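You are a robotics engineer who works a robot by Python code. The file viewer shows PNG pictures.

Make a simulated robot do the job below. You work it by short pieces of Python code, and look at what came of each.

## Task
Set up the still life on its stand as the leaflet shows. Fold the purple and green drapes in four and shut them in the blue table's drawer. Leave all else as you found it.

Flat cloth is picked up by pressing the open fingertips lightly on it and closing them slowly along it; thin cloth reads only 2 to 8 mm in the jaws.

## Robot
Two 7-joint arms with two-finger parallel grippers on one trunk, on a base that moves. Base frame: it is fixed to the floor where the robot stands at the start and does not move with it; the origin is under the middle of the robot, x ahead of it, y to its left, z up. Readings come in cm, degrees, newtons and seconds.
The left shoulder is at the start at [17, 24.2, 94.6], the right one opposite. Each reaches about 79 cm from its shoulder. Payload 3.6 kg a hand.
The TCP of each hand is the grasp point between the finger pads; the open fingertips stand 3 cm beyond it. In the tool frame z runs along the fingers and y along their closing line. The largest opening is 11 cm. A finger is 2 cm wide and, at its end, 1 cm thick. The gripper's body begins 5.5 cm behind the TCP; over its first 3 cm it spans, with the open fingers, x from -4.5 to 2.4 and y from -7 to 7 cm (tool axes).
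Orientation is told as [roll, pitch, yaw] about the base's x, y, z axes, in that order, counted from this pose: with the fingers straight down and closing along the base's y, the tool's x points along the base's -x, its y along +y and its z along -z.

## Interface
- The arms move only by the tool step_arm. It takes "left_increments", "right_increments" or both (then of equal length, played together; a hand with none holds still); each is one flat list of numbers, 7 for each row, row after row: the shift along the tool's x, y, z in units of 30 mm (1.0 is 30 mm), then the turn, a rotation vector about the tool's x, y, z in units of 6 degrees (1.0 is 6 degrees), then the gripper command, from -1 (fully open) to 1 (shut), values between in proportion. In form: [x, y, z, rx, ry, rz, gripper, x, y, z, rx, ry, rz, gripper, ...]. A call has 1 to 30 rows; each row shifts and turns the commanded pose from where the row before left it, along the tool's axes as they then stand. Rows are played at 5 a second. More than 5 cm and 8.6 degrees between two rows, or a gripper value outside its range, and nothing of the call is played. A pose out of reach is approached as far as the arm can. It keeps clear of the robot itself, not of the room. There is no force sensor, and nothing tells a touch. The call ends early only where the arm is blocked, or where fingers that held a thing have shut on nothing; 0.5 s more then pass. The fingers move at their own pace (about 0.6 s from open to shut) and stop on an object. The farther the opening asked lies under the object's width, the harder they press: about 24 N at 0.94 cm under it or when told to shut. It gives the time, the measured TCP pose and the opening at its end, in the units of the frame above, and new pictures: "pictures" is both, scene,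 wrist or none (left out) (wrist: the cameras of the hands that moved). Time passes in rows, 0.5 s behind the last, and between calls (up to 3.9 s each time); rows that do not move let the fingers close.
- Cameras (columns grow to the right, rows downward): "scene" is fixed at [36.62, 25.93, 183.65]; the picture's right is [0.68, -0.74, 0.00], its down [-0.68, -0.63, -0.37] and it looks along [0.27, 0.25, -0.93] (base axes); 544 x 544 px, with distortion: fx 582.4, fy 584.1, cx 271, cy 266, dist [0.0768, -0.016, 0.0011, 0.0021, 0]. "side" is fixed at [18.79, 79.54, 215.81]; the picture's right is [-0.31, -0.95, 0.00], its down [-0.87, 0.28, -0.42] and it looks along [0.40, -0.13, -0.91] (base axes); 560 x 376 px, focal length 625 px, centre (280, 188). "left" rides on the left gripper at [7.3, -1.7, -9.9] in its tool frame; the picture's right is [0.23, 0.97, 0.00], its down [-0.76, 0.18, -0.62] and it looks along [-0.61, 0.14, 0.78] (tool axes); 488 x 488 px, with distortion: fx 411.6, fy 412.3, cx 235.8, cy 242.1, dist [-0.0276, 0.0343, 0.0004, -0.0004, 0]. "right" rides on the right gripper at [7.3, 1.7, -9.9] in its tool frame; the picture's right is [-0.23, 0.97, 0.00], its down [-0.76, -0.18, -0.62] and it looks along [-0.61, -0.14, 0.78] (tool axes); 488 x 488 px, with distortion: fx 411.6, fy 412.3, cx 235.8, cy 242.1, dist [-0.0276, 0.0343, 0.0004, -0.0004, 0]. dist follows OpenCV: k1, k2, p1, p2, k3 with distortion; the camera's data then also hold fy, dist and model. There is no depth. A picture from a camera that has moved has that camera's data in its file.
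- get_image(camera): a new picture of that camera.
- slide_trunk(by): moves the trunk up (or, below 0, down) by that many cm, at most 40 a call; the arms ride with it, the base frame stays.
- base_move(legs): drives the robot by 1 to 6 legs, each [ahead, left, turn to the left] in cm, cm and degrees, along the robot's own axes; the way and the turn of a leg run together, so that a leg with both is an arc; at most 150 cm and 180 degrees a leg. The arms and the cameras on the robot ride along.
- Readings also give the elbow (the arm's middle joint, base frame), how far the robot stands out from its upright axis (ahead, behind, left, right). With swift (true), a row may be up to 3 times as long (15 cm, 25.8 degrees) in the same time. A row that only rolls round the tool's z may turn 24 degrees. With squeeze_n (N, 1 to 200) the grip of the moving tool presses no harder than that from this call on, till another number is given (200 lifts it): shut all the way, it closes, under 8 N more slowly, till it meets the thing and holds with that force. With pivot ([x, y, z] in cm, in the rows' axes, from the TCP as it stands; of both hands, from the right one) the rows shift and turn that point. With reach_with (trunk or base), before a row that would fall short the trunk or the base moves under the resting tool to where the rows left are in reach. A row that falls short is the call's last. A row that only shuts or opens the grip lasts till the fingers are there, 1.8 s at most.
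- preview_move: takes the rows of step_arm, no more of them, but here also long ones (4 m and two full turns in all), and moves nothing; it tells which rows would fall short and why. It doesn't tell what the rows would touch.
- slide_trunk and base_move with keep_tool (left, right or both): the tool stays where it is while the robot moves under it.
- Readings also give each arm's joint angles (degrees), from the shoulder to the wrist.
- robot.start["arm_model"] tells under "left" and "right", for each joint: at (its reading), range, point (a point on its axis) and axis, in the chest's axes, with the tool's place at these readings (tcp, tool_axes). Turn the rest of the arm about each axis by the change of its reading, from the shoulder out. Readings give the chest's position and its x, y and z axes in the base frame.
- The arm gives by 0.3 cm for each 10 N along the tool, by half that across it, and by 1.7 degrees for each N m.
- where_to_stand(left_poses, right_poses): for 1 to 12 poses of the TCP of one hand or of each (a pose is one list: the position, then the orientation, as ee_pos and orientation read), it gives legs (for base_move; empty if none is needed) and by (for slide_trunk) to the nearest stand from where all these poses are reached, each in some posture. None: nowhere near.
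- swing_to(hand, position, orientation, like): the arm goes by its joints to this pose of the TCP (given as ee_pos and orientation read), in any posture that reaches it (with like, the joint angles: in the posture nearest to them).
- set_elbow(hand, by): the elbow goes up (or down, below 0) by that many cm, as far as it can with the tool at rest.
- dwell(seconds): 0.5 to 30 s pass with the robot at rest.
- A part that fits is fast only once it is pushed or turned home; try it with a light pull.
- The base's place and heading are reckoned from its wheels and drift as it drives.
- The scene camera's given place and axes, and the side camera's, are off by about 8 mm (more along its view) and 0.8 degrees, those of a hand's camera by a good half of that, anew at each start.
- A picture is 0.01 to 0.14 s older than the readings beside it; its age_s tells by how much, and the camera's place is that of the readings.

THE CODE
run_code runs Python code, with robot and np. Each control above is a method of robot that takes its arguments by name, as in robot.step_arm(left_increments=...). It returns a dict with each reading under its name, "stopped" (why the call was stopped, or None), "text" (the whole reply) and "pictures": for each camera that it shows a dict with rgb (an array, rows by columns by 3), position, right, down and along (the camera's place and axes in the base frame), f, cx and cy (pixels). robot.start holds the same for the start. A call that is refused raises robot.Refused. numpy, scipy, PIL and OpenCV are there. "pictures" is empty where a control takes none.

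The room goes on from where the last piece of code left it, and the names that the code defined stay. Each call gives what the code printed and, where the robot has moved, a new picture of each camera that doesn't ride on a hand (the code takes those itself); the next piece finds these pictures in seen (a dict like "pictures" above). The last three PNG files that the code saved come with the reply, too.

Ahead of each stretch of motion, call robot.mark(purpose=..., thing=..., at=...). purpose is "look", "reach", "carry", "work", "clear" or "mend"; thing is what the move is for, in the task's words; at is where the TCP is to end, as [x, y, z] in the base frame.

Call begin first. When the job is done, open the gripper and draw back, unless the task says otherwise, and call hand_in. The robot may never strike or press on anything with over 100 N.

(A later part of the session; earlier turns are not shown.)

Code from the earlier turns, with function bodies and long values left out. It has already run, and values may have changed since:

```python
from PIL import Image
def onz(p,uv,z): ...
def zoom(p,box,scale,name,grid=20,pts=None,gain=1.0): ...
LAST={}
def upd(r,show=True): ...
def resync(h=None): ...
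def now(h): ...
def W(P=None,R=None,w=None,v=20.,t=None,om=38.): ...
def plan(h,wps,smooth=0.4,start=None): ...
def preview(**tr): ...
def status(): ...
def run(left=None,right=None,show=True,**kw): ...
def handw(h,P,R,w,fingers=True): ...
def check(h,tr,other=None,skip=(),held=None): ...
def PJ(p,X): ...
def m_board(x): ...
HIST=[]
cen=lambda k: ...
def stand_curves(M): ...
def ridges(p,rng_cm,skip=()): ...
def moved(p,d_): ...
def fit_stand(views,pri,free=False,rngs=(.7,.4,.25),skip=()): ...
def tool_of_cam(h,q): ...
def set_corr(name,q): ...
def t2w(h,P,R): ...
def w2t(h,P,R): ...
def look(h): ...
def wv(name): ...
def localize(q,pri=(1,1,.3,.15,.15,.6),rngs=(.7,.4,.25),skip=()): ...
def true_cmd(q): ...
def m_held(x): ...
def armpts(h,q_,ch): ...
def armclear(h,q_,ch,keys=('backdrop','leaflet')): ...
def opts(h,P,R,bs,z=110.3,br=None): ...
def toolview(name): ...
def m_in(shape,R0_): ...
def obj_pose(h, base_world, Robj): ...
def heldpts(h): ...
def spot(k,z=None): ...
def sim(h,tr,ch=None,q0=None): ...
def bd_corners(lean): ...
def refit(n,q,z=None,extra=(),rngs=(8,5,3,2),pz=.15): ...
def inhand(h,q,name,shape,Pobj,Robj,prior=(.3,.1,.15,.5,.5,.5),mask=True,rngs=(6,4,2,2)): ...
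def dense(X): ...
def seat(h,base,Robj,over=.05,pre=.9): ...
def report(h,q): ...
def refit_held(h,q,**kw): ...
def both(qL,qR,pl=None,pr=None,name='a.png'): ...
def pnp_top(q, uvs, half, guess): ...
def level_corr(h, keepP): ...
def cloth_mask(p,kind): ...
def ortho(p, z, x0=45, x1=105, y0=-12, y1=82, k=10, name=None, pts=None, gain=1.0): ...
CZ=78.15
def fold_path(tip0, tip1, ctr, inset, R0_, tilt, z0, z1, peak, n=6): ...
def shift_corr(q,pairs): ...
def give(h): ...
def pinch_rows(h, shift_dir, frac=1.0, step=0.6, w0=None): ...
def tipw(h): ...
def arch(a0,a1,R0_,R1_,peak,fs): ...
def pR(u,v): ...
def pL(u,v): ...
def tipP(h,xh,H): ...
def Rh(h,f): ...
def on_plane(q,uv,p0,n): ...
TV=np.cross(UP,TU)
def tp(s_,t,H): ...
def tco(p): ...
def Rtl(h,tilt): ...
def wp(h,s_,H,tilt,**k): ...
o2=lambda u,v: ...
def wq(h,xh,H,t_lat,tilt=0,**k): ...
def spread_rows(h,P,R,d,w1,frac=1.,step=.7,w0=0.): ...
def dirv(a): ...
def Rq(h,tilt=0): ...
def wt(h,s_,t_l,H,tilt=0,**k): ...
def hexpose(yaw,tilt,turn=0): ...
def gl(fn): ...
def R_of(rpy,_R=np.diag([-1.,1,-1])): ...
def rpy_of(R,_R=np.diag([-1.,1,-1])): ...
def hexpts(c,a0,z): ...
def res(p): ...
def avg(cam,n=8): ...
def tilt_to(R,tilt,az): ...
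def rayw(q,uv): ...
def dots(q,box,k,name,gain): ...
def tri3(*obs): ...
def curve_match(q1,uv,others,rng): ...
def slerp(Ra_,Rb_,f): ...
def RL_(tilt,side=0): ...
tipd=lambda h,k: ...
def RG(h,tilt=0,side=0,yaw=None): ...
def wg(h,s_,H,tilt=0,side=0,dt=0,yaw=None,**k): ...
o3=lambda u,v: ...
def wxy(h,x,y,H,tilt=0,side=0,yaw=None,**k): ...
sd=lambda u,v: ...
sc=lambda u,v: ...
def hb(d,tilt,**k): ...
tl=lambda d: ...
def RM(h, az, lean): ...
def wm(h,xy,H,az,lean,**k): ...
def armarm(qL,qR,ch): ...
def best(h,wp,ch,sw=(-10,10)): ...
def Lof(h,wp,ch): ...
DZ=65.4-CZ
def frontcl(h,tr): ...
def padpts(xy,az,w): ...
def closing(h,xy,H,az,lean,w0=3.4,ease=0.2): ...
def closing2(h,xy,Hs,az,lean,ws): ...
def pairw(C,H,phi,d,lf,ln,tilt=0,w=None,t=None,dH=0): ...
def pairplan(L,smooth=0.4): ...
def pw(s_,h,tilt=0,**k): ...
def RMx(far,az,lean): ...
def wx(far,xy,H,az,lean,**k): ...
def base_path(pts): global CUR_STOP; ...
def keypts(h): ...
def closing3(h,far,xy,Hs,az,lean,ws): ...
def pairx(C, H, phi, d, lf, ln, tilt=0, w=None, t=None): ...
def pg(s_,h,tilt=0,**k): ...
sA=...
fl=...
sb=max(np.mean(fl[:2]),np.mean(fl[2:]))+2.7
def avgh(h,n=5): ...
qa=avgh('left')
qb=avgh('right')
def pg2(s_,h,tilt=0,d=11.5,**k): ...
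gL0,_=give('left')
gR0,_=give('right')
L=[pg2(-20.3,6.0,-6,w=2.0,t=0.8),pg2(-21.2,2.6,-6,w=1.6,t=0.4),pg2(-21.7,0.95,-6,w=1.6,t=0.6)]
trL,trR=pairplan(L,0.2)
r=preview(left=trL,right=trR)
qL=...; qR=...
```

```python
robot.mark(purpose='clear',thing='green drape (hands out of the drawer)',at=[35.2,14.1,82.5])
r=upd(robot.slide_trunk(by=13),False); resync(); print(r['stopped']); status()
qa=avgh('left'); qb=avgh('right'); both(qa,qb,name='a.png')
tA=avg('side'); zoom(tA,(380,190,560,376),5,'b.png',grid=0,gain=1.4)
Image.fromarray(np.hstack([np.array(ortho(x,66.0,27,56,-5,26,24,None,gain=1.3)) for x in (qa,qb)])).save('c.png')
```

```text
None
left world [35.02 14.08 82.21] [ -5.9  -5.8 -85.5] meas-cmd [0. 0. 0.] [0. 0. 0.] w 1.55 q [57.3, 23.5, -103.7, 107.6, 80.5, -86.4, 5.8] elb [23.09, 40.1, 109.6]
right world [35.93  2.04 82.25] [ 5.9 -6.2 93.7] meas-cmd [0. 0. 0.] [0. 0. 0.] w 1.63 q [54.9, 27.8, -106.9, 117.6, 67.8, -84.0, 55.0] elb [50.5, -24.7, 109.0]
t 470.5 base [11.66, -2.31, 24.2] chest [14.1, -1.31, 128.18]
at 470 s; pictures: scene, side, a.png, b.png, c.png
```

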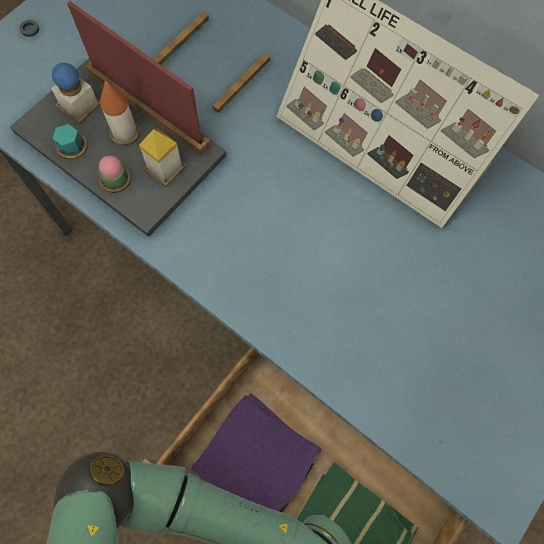

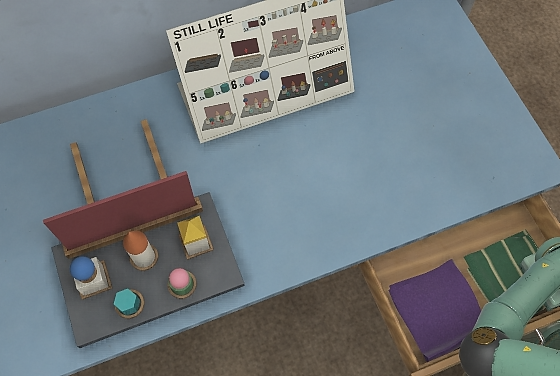

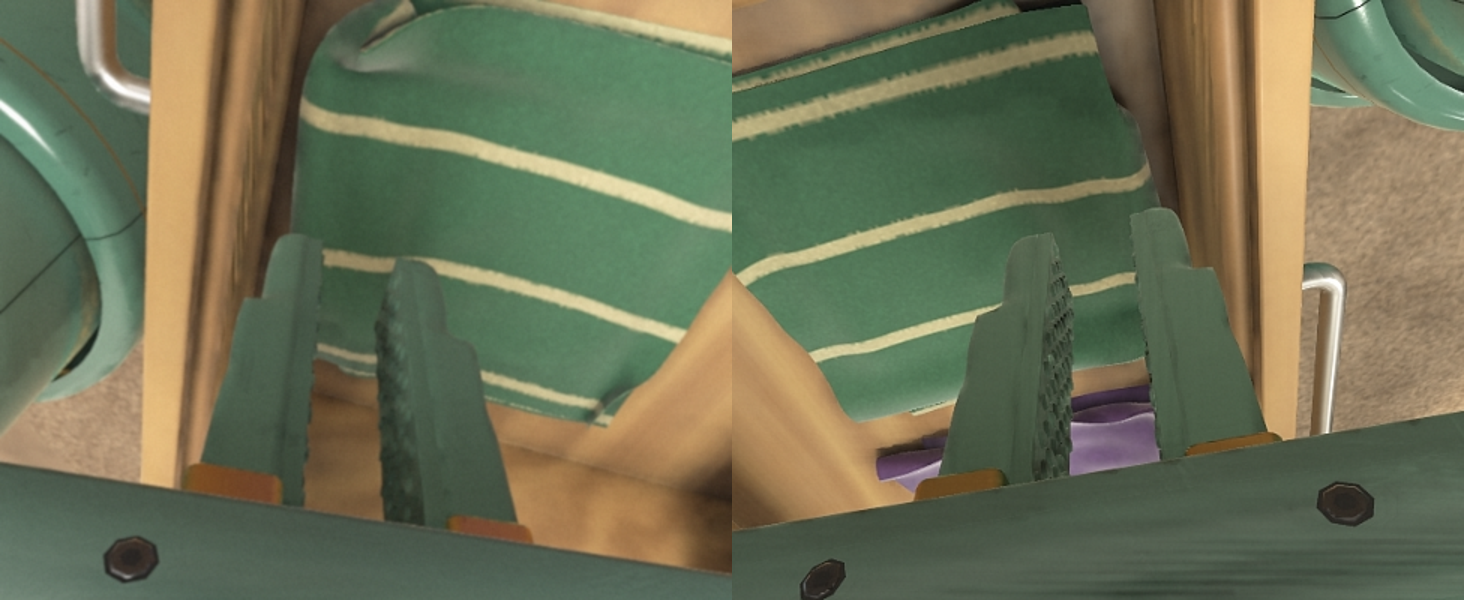

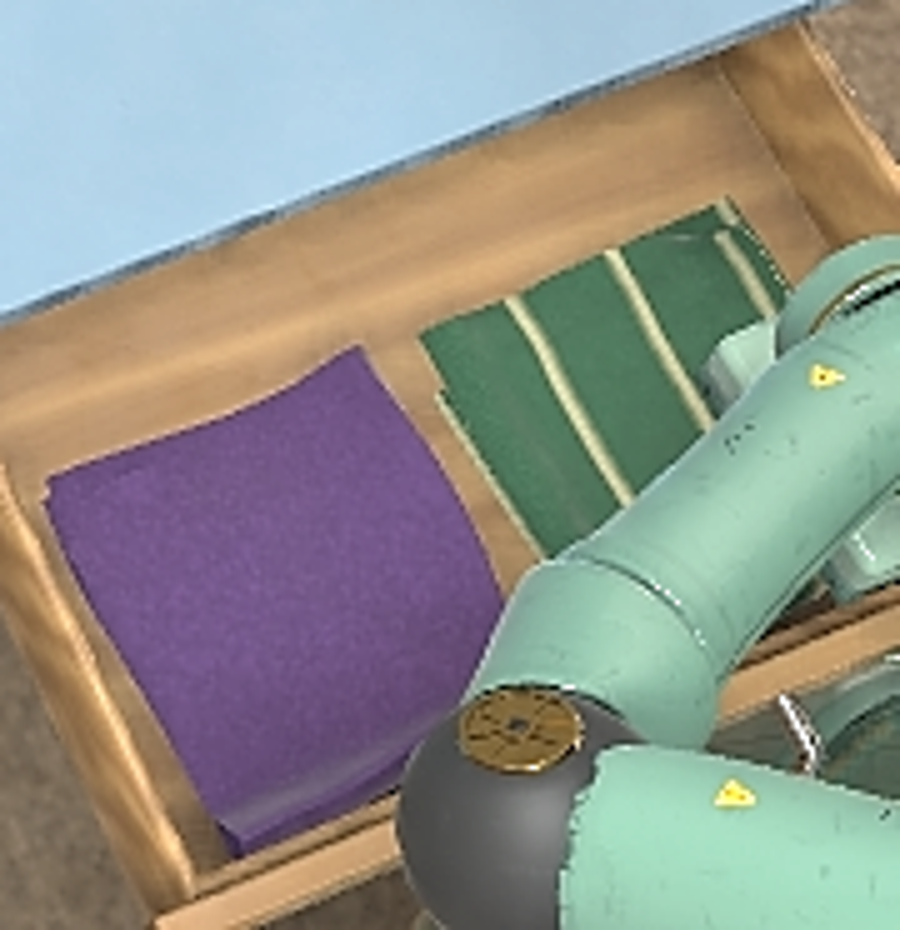

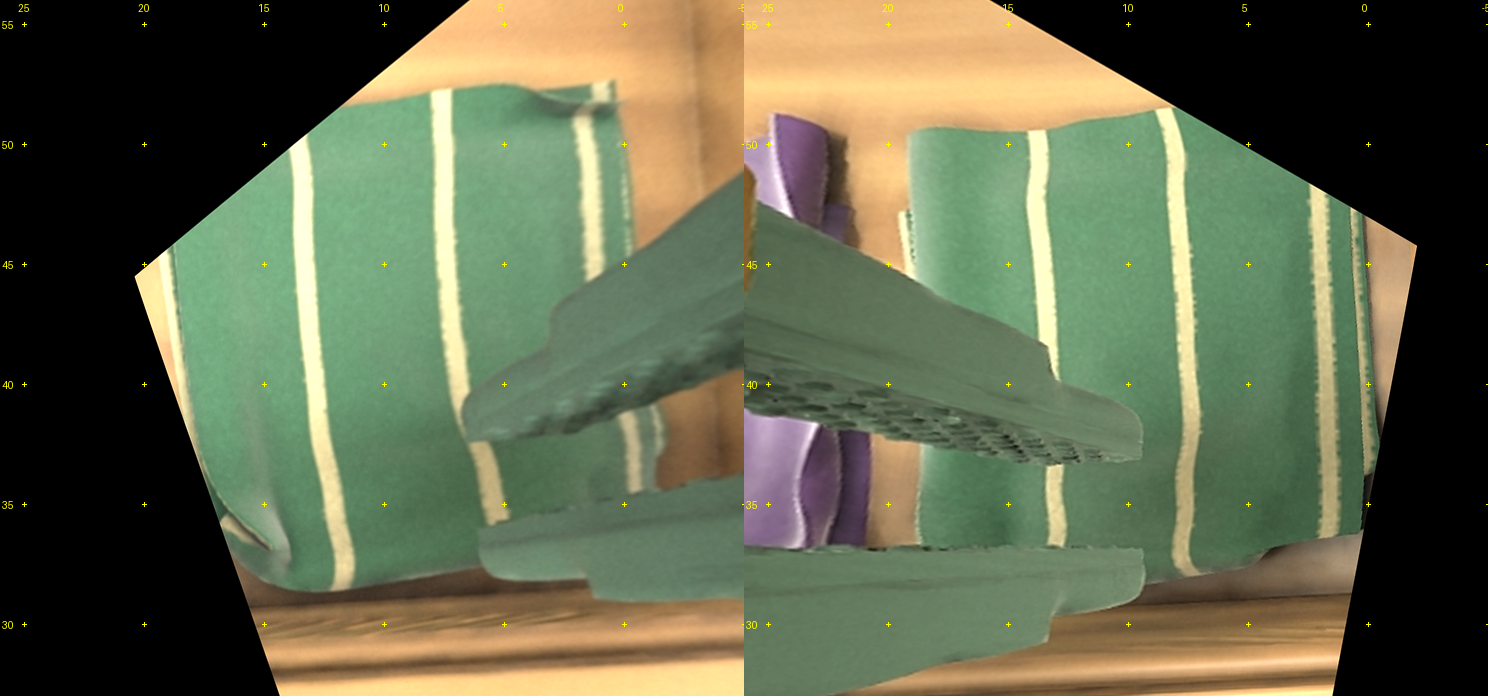

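```python
print('L bar',[tco(onz(qa,np.array(pL(*u_)),69.8)).round(2) for u_ in [(96,2),(97,55),(140,96)]],'face top',[tco(onz(qa,np.array(pL(*u_)),74.5)).round(2) for u_ in [(152,2),(141,470)]])
print('R bar',[tco(onz(qb,np.array(pR(*u_)),69.8)).round(2) for u_ in [(1331,310),(1323,430)]],'face top',[tco(onz(qb,np.array(pR(*u_)),74.5)).round(2) for u_ in [(1315,2),(1298,430)]])
SB=tco(onz(qa,np.array(pL(96,20)),69.8))[0]; TB=-31.4
def hl(s_,tilt,up=0,**k):
    R=Rq('left',tilt); return W(tp(s_,TB,69.85-CZ)-(1.3+up)*R[:,2],R,**k)
A=[W(hl(SB+3,0,10.5)['P'],Rq('left',-2),2.6,v=14),hl(SB,2,7,w=2.9,v=12),hl(SB,3,2.5,w=2.9,v=10)]
B=[hl(SB,3,0,w=2.9,v=8),hl(SB+8,9,w=0,v=10),hl(SB+16,20,v=10),hl(SB+24,30,v=10),hl(SB+28.6,30,v=8),hl(SB+28.6,30,8,v=12)]
trL=plan('left',A+B); print(frontcl('left',plan('left',A)))
trR=plan('right',[W(np.array([37,-8,88.]),Rq('right',0),3,v=12)])
r=preview(left=trL,right=trR)
```

```text
L bar [array([-31.65, -35.79,  -8.35]), array([-31.71, -37.45,  -8.35]), array([-30.24, -38.43,  -8.35])] face top [array([-28.11, -33.75,  -3.65]), array([-28.47, -54.08,  -3.65])]
R bar [array([-31.8 , -35.65,  -8.35]), array([-31.79, -26.3 ,  -8.35])] face top [array([-28.66, -51.09,  -3.65]), array([-28.42, -33.48,  -3.65])]
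[5.1, 4.7, 4.4, 4.0, 3.1, 1.7, 0.9, 1.0, 0.5, 0.5]
29 rows: every row is in reach
at 470 s; pictures: scene, side
```

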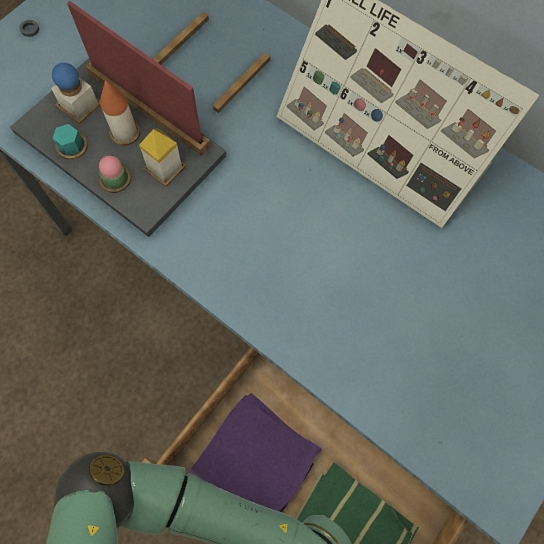

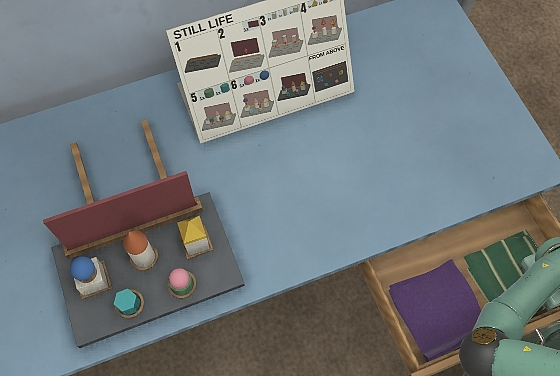

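```python
SB=-31.85
A=[W(hl(SB+3,0,11)['P'],Rq('left',-1),2.3,v=14),hl(SB,5,7.5,w=2.4,v=12),hl(SB,6,3.2,w=2.4,v=10)]
trL=plan('left',A); print(frontcl('left',trL)); r=preview(left=trL,right=trR)
if 'every row' in r['text']:
    robot.mark(purpose='reach',thing="the blue table's drawer handle",at=[float(v) for v in hl(SB,6)['P']])
    ok=run(left=trL,right=trR)
    qL=look('left'); qR=look('right')
    bar=np.array([tp(SB,t,69.85-CZ) for t in np.linspace(-38,-25,8)])
    both(qL,qR,PJ(qL,bar),PJ(qR,bar))
```

```text
[5.1, 4.8, 4.7, 4.4, 3.7, 2.5, 1.7, 1.6, 1.4, 1.2]
10 rows: every row is in reach
left world [23.67 18.62 74.39] [  6.    0.1 -85.8] meas-cmd [-0.06 -0.05  0.07] [0.1 0.  0.1] w 2.48 q [42.5, 36.0, -114.8, 113.6, 39.6, -80.1, 16.6] elb [13.5, 42.71, 106.18]
right world [37.02 -8.   88.13] [ 0.1  0.  93.9] meas-cmd [0.02 0.   0.13] [-0.   0.  -0.2] w 3.03 q [60.9, 42.3, -112.3, 138.9, 70.2, -99.5, 66.9] elb [51.8, -31.69, 113.39]
t 473.0 base [11.66, -2.31, 24.2] chest [13.98, -1.33, 128.2]
at 473 s; pictures: scene, side, a.png
```

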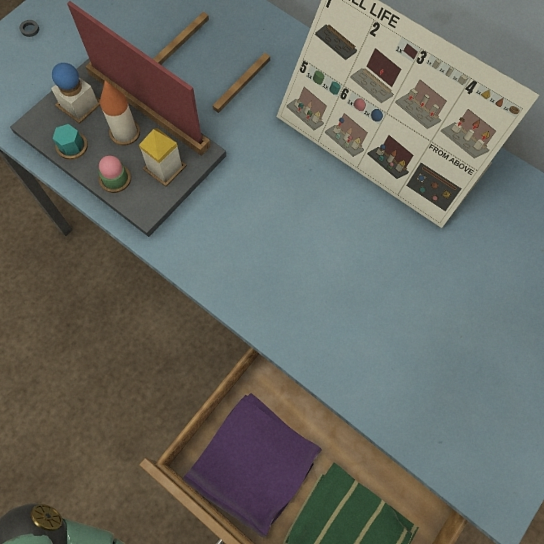

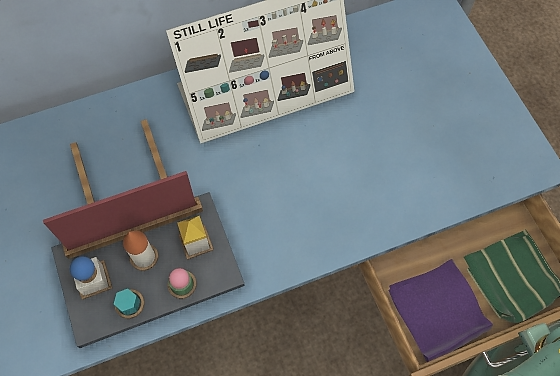

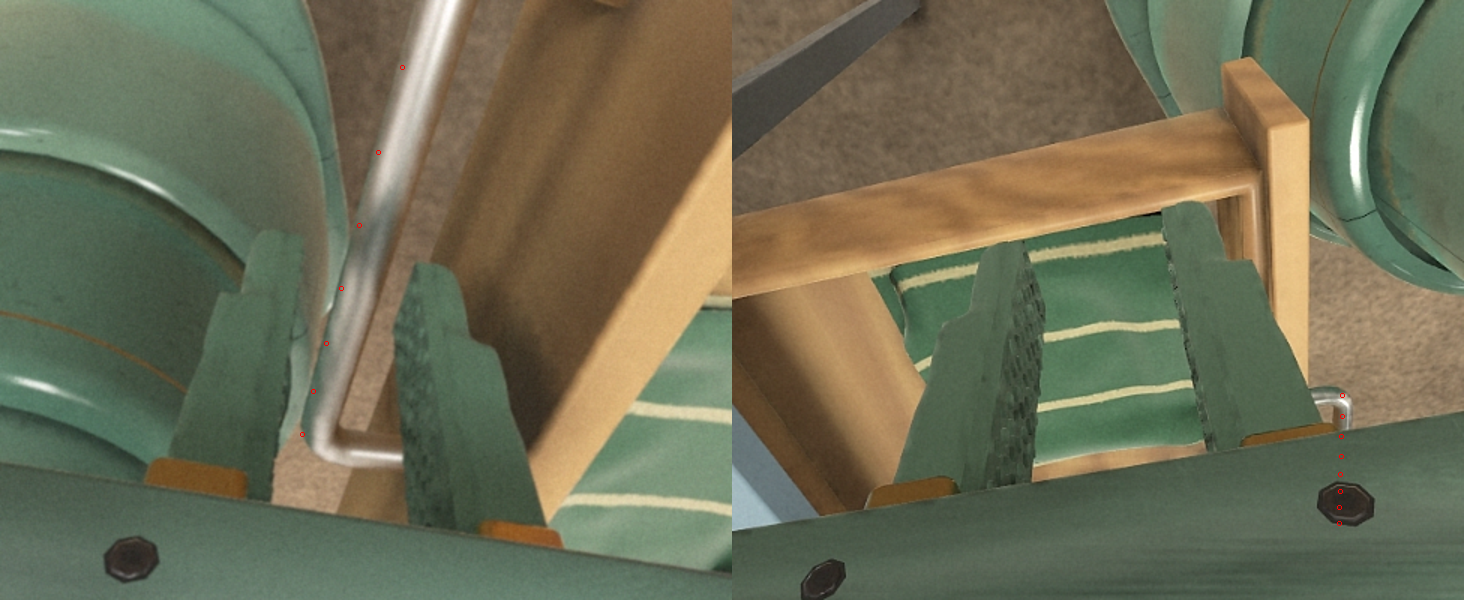

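```python
tA=avg('side'); ortho(tA,66.2,24,58,-6,50,18,'b.png',gain=1.4)
SB=-31.4
tr=plan('left',[hl(SB,6,2.2,w=2.4,t=0.25),hl(SB,6,0,w=2.4,t=0.4),hl(SB,6,0,w=0,t=0.5),hl(SB,6,0,w=0,t=0.2)],smooth=0.2)
ok=run(left=tr,show=False)
g,q=give('left'); print('give',g.round(2),LAST['left_width'])
def hl2(d,tilt,**k):
    w_=hl(SB+d,tilt,**k); w_['P']=w_['P']-TV*0.0*d; return w_
if ok and 0.8<LAST['left_width']<1.5:
    robot.mark(purpose='work',thing="the blue table's drawer (push shut)",at=[float(v) for v in hl(SB+28.5,30)['P']])
    tr=plan('left',[hl2(2,7,t=0.5),hl2(14,18,v=11)],smooth=0.4); r=preview(left=tr)
    if 'every row' in r['text']: ok=run(left=tr)
    g,q=give('left'); print('give',g.round(2),LAST['left_width'])
zoom(q,(0,0,488,400),1.5,'a.png',grid=0);
```

```text
give [0.05 0.03 0.03] 1.18
10 rows: every row is in reach
left world [38.04 19.43 71.06] [ 17.6  -0.4 -85.9] meas-cmd [-0.17 -0.28 -0.02] [-0.4  0.4  0. ] w 1.18 q [46.8, 24.7, -109.9, 91.0, 35.1, -63.6, 7.0] elb [19.1, 39.0, 105.61]
right world [36.97 -8.04 88.12] [ 0.1  0.  93.9] meas-cmd [-0.03 -0.04  0.12] [-0.   0.  -0.2] w 3.03 q [60.8, 42.3, -112.3, 138.9, 70.1, -99.5, 66.9] elb [51.8, -31.69, 113.39]
t 478.3 base [11.66, -2.32, 24.1] chest [13.97, -1.38, 128.17]
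give [-0.11 -0.21 -0.09] 1.18
at 478 s; pictures: scene, side, b.png, a.png
```

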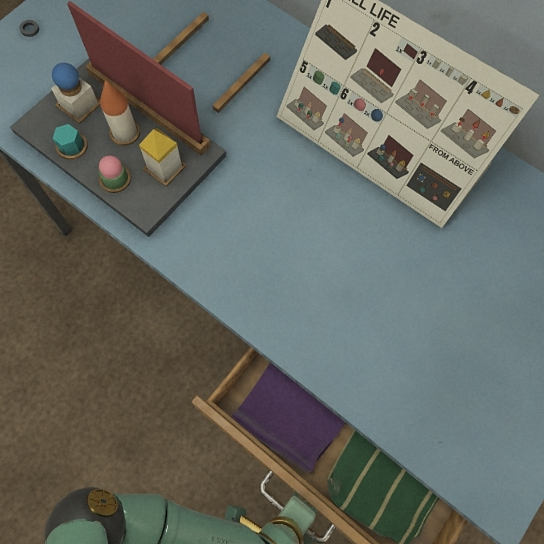

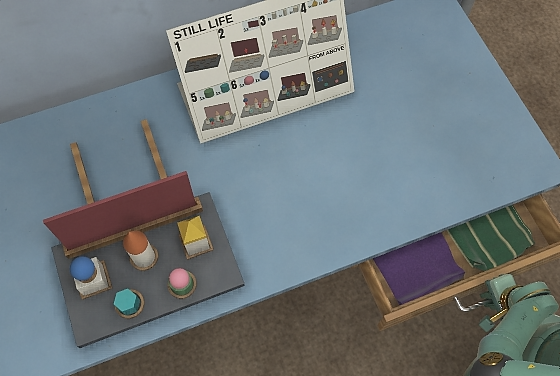

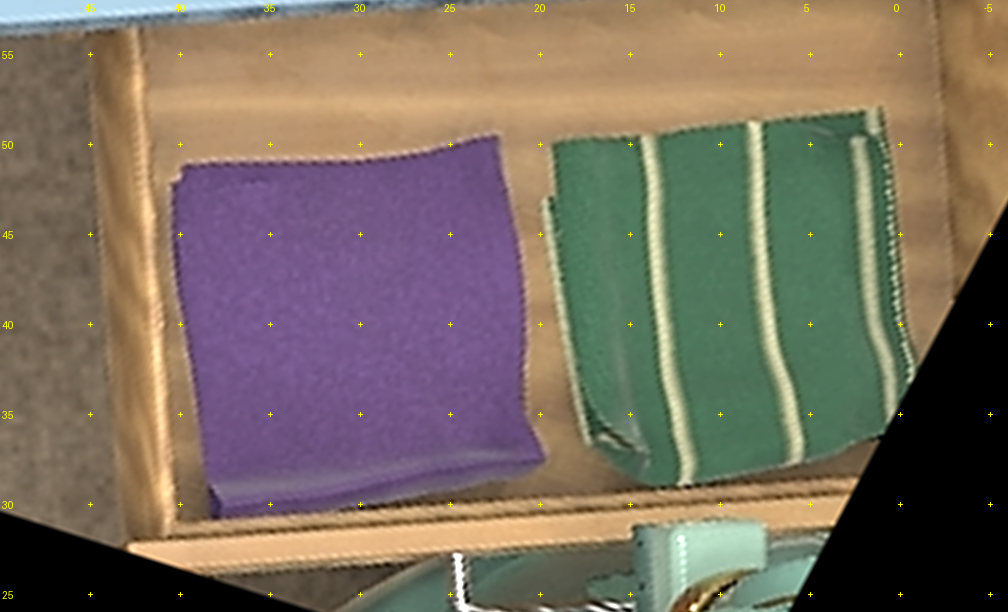

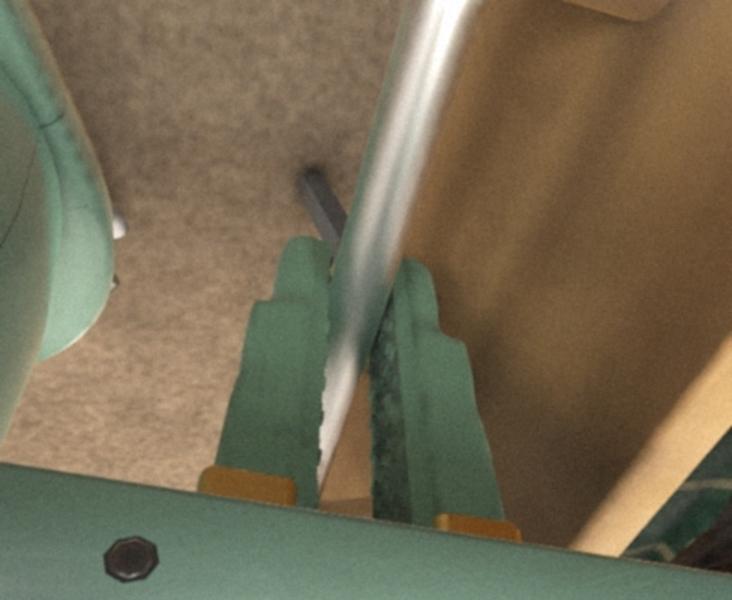

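```python
def hl2(d,tilt,**k):
    w_=hl(SB+d,tilt,**k); w_['P']=w_['P']-TV*0.25*d/14; return w_
def edgecl(h,tr):
    out=[]
    for P,R,w in tr:
        pc=tco(handw(h,*t2w(h,P,R),w)); ds=np.maximum(0,-pc[:,0]); dz=np.maximum(0,np.maximum(pc[:,2]+0.1,-3.3-pc[:,2])); out.append(float(np.hypot(ds,dz).min().round(1)))
    return out
tr=plan('left',[hl2(22,27,v=10),hl2(27.2,31,v=7)],smooth=0.4); print(edgecl('left',tr+plan('left',[hl2(29.2,31)])[-1:])); r=preview(left=tr)
if 'every row' in r['text']:
    ok=run(left=tr)
    g,q=give('left'); print('give',g.round(2),LAST['left_width'])
    zoom(q,(0,0,488,400),1.5,'a.png',grid=0)
    sA=avg('scene'); sC=HIST[46][1]; print(HIST[46][0])
    Image.fromarray(np.hstack([zoom(x,(225,320,345,440),6,None,grid=10,gain=1.4) for x in (sC,sA)])).save('b.png')
```

```text
[12.4, 11.3, 9.7, 8.1, 6.6, 5.3, 4.2, 3.1, 2.4, 2.1, 0.9]
10 rows: every row is in reach
left world [50.99 20.12 70.82] [ 30.5  -0.1 -85.8] meas-cmd [-0.15 -0.02 -0.14] [-0.1  0.5  0.1] w 1.18 q [49.1, 12.7, -106.5, 67.5, 25.7, -48.0, 2.6] elb [23.61, 34.0, 105.5]
right world [36.97 -8.01 88.12] [ 0.1  0.  93.9] meas-cmd [-0.03 -0.01  0.12] [-0.   0.  -0.2] w 3.03 q [60.8, 42.3, -112.3, 138.8, 70.0, -99.4, 66.8] elb [51.8, -31.69, 113.39]
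t 480.6 base [11.66, -2.31, 24.1] chest [13.97, -1.36, 128.23]
give [-0.14  0.04 -0.19] 1.18
365.4
at 481 s; pictures: scene, side, a.png, b.png
```

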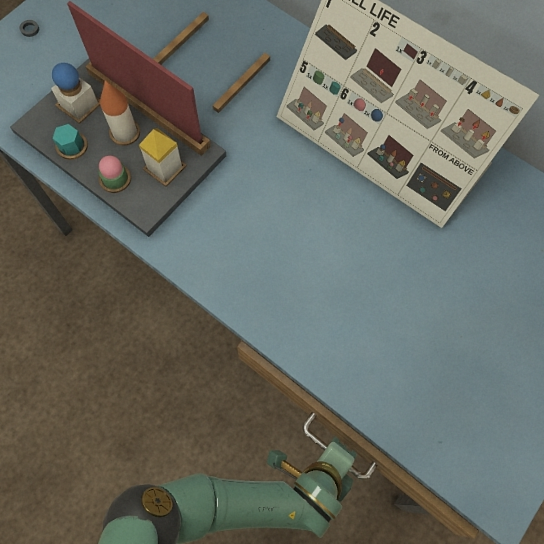

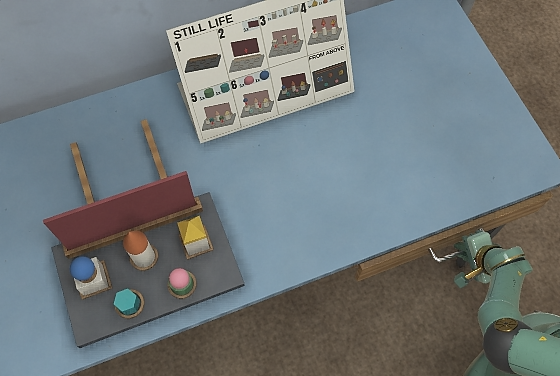

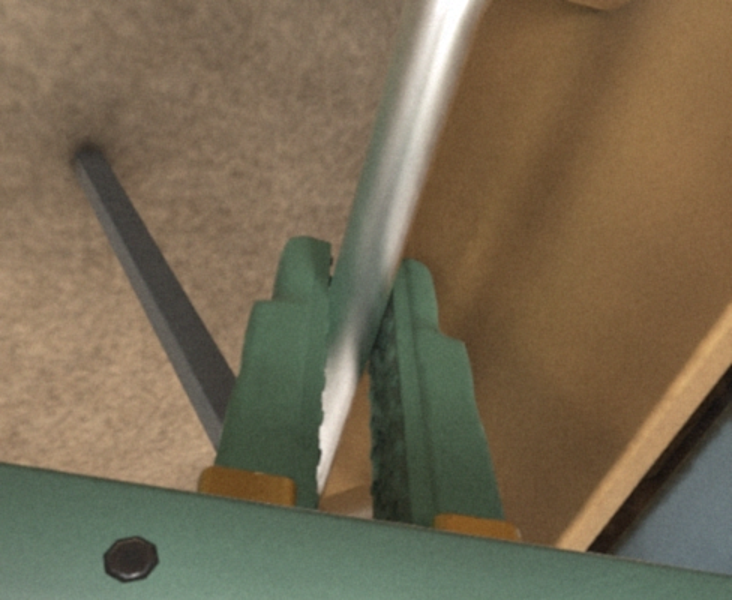

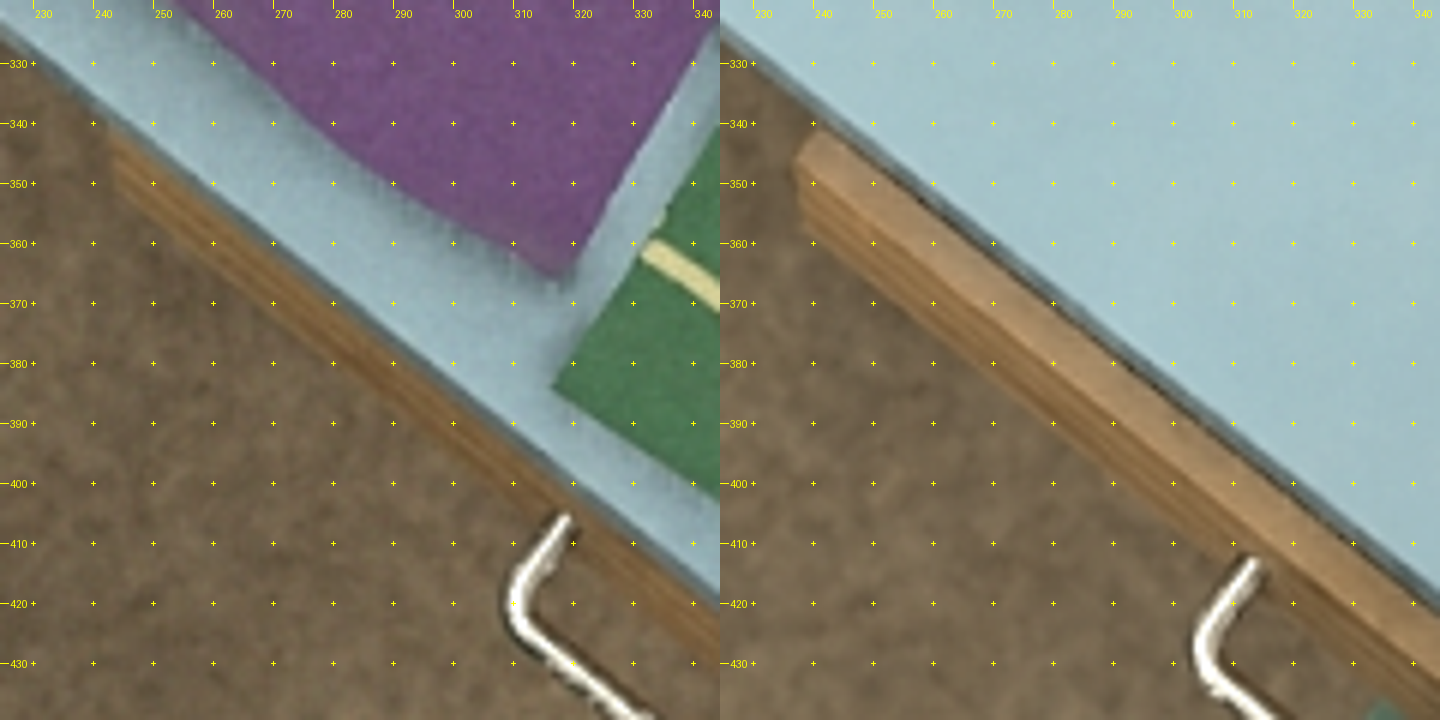

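```python
for d,t in [(28.9,0.5),(29.45,0.19)]:
    ok=run(left=plan('left',[hl2(d,33,t=t)],smooth=0.2 if t>0.3 else 0.01),show=False)
    g,q=give('left'); print(d,'give',g.round(2),LAST['left_width'])
    if not ok or g[0]<-0.42: break
sA=avg('scene')
Image.fromarray(np.hstack([zoom(x,(225,320,345,440),6,None,grid=10,gain=1.4) for x in (sC,sA)])).save('b.png')
zoom(q,(0,0,488,400),1.5,'a.png',grid=0);
```

```text
28.9 give [-0.11  0.04 -0.19] 1.18
29.45 give [-0.66  0.02 -0.19] 1.18
at 482 s; pictures: scene, side, b.png, a.png
```

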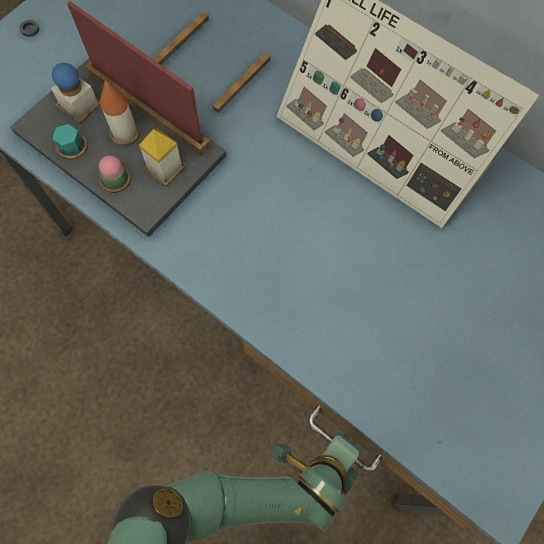

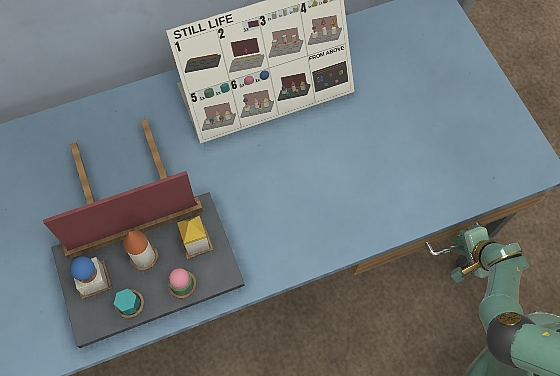

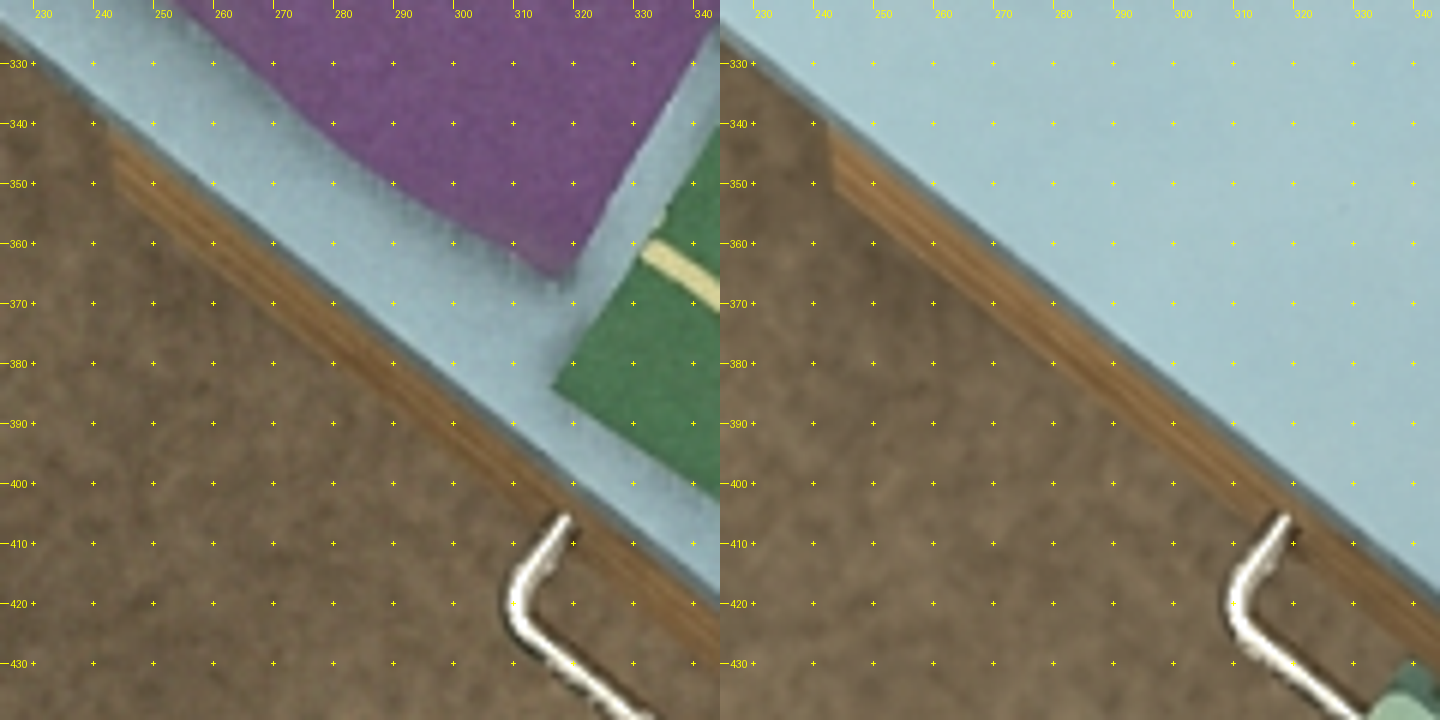

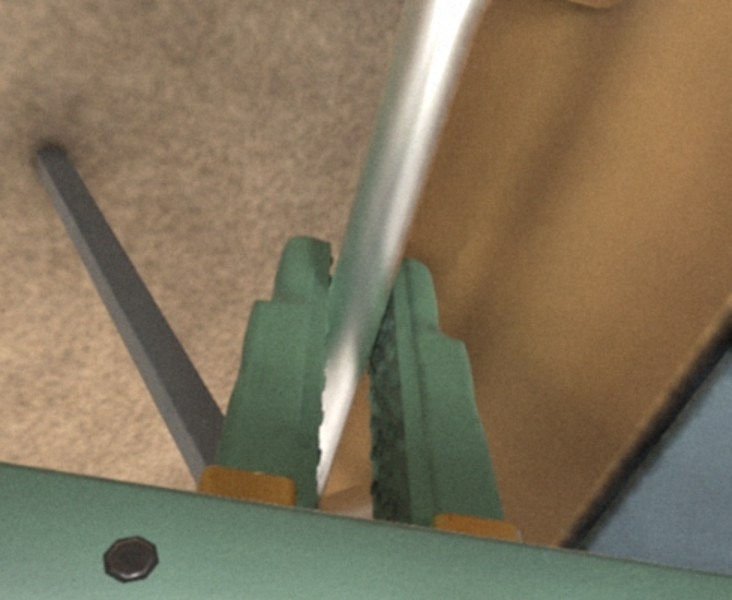

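```python
k0=hl2(28.85,33); R_=k0['R']; Pb=k0['P']
end=np.array([38.,22.,88.])
robot.mark(purpose='clear',thing="the blue table's drawer handle",at=[float(v) for v in end])
trL=plan('left',[W(Pb,R_,1.0,t=0.25),W(Pb,R_,2.4,t=0.45),W(Pb-R_[:,2]*5,R_,2.4,v=12),W(Pb-R_[:,2]*9,R_,4,v=18),W(end,Rq('left',15),8,v=20)],smooth=0.2)
P_,Rr=now('right'); trR=plan('right',[W(P_+[-1,-1,0],Rr,8,t=1.5)],smooth=0.2)
print(edgecl('left',trL)); r=preview(left=trL,right=trR)
if 'every row' in r['text']:
    ok=run(left=trL,right=trR)
    sA=avg('scene'); tA=avg('side')
    Image.fromarray(np.hstack([zoom(x,(225,320,345,440),6,None,grid=10,gain=1.4) for x in (sC,sA)])).save('a.png')
    zoom(sA,(0,0,544,300),2.8,'b.png',grid=0,gain=1.25)
    zoom(tA,(20,0,380,360),3,'c.png',grid=0,gain=1.15)
```

```text
[1.1, 1.4, 1.4, 1.4, 2.0, 2.7, 3.1, 4.6, 7.2, 10.2, 13.3, 14.8]
12 rows: every row is in reach
left world [38.   22.05 88.05] [ 15.2  -0.3 -85.8] meas-cmd [-0.    0.05  0.05] [-0.3 -0.2  0.1] w 8.03 q [62.7, 37.9, -103.5, 123.9, 61.1, -88.5, 11.6] elb [19.11, 45.99, 113.7]
right world [36.02 -9.02 88.14] [ 0.4  0.2 93.9] meas-cmd [ 0.02 -0.02  0.14] [-0.3  0.3 -0.2] w 8.03 q [59.7, 43.3, -113.5, 140.5, 68.6, -100.3, 68.1] elb [51.42, -32.31, 113.2]
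t 485.3 base [11.66, -2.31, 24.2] chest [13.98, -1.31, 128.21]
at 485 s; pictures: scene, side, a.png, b.png, c.png
```

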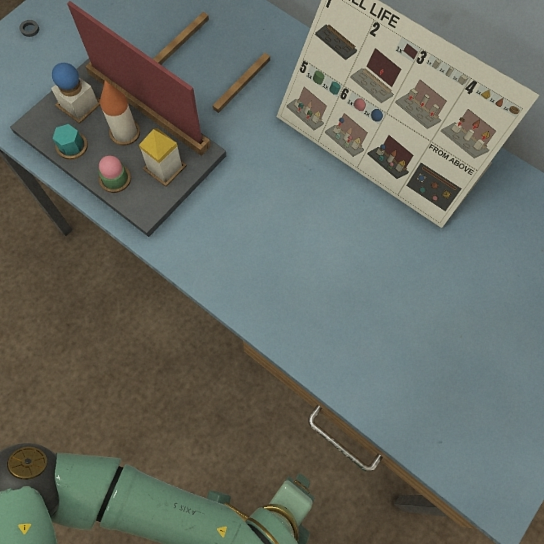

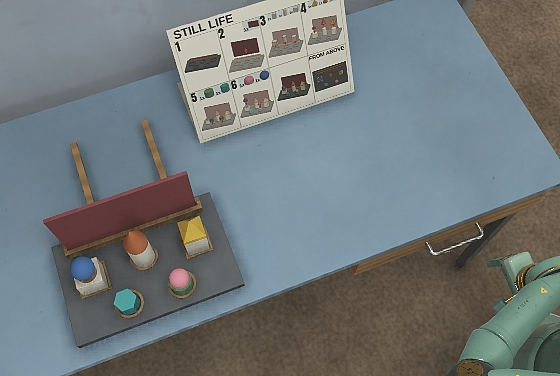

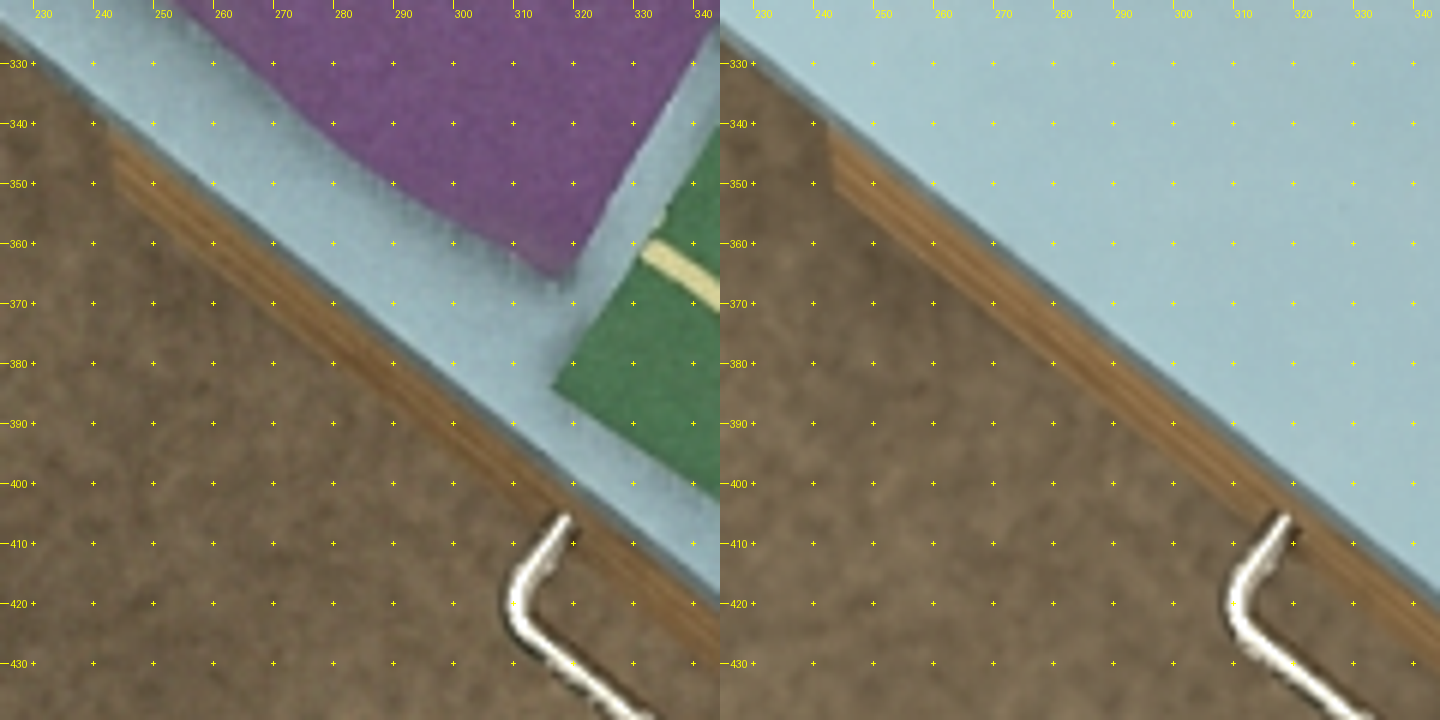

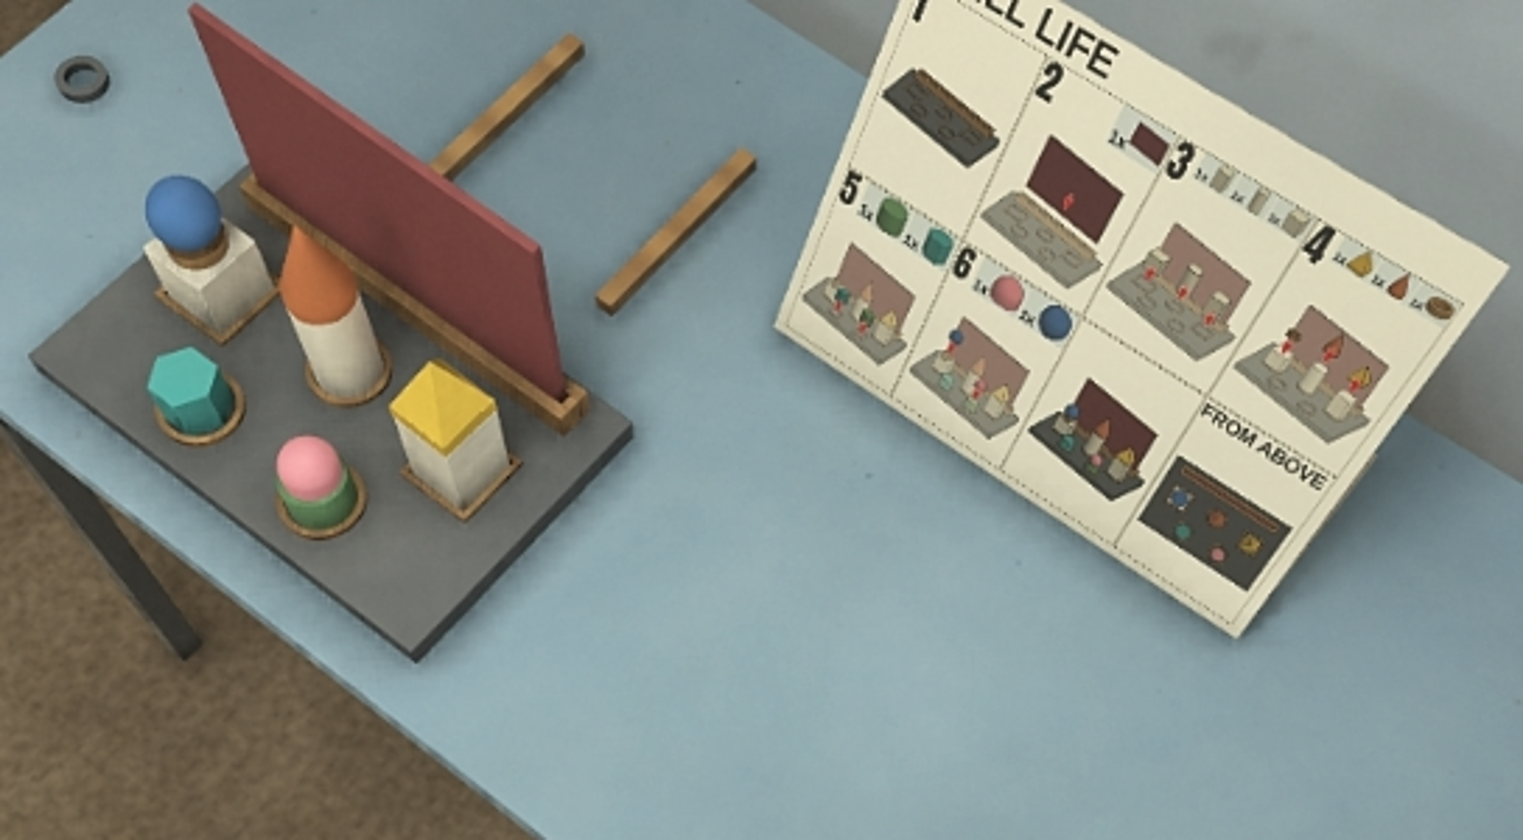

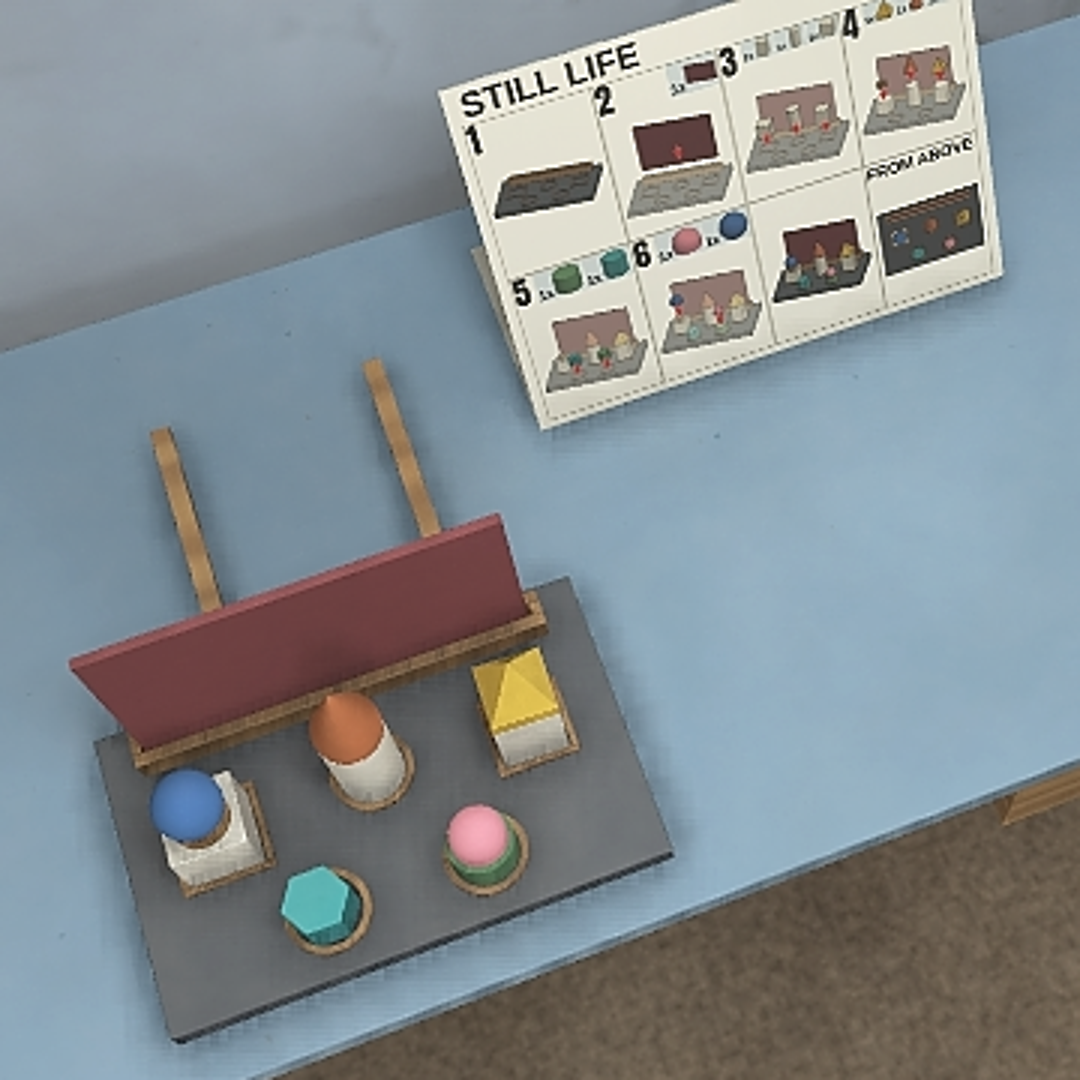

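```python
p0=robot.start['pictures']
Image.fromarray(np.hstack([zoom(x,(0,0,544,544),1.4,None,grid=0,gain=1.2) for x in (p0['scene']['rgb'],sA['rgb'])])).save('a.png')
```

```text
at 485 s; pictures: a.png
```

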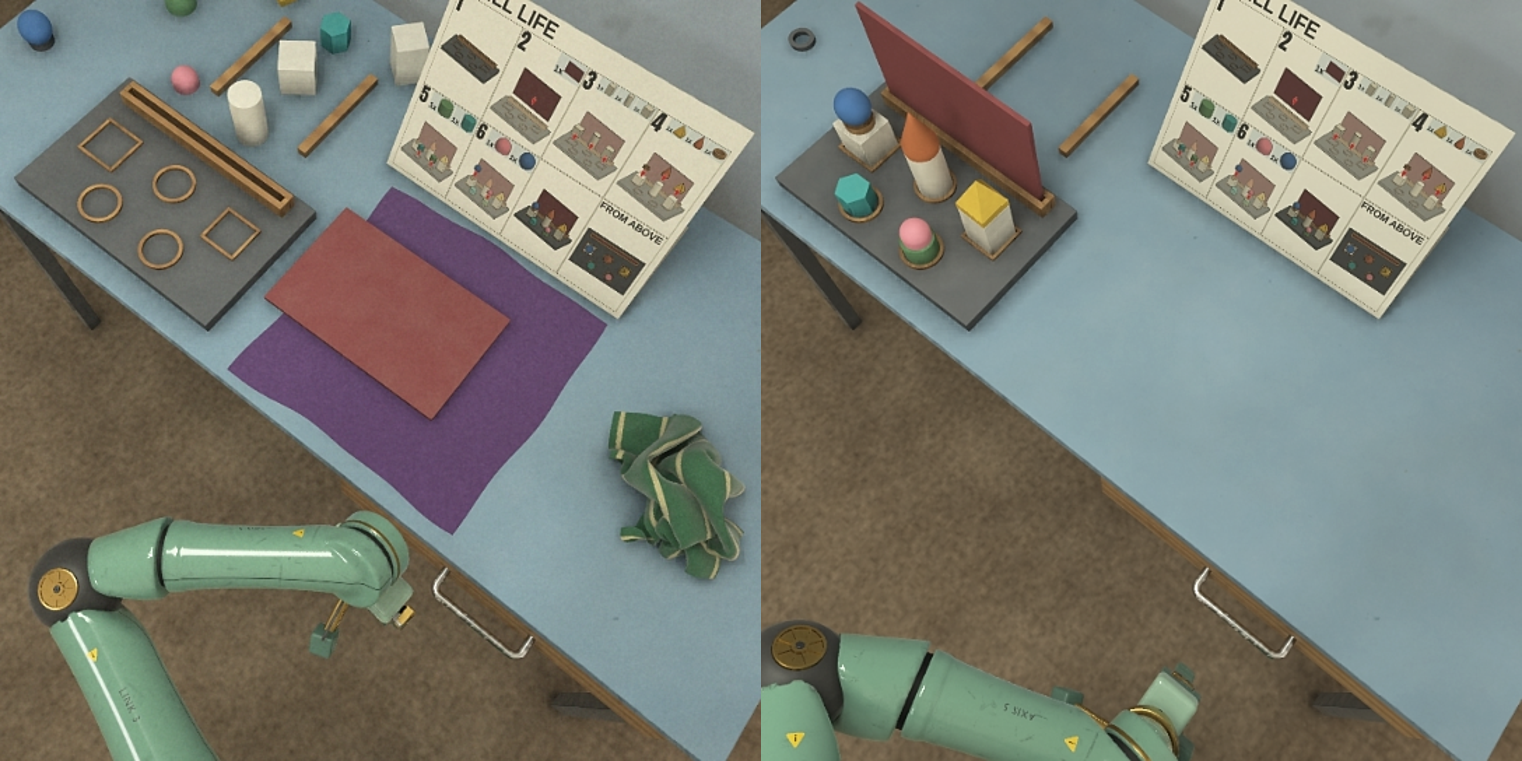

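Request:
hand_in()

```text
Handed in.
```

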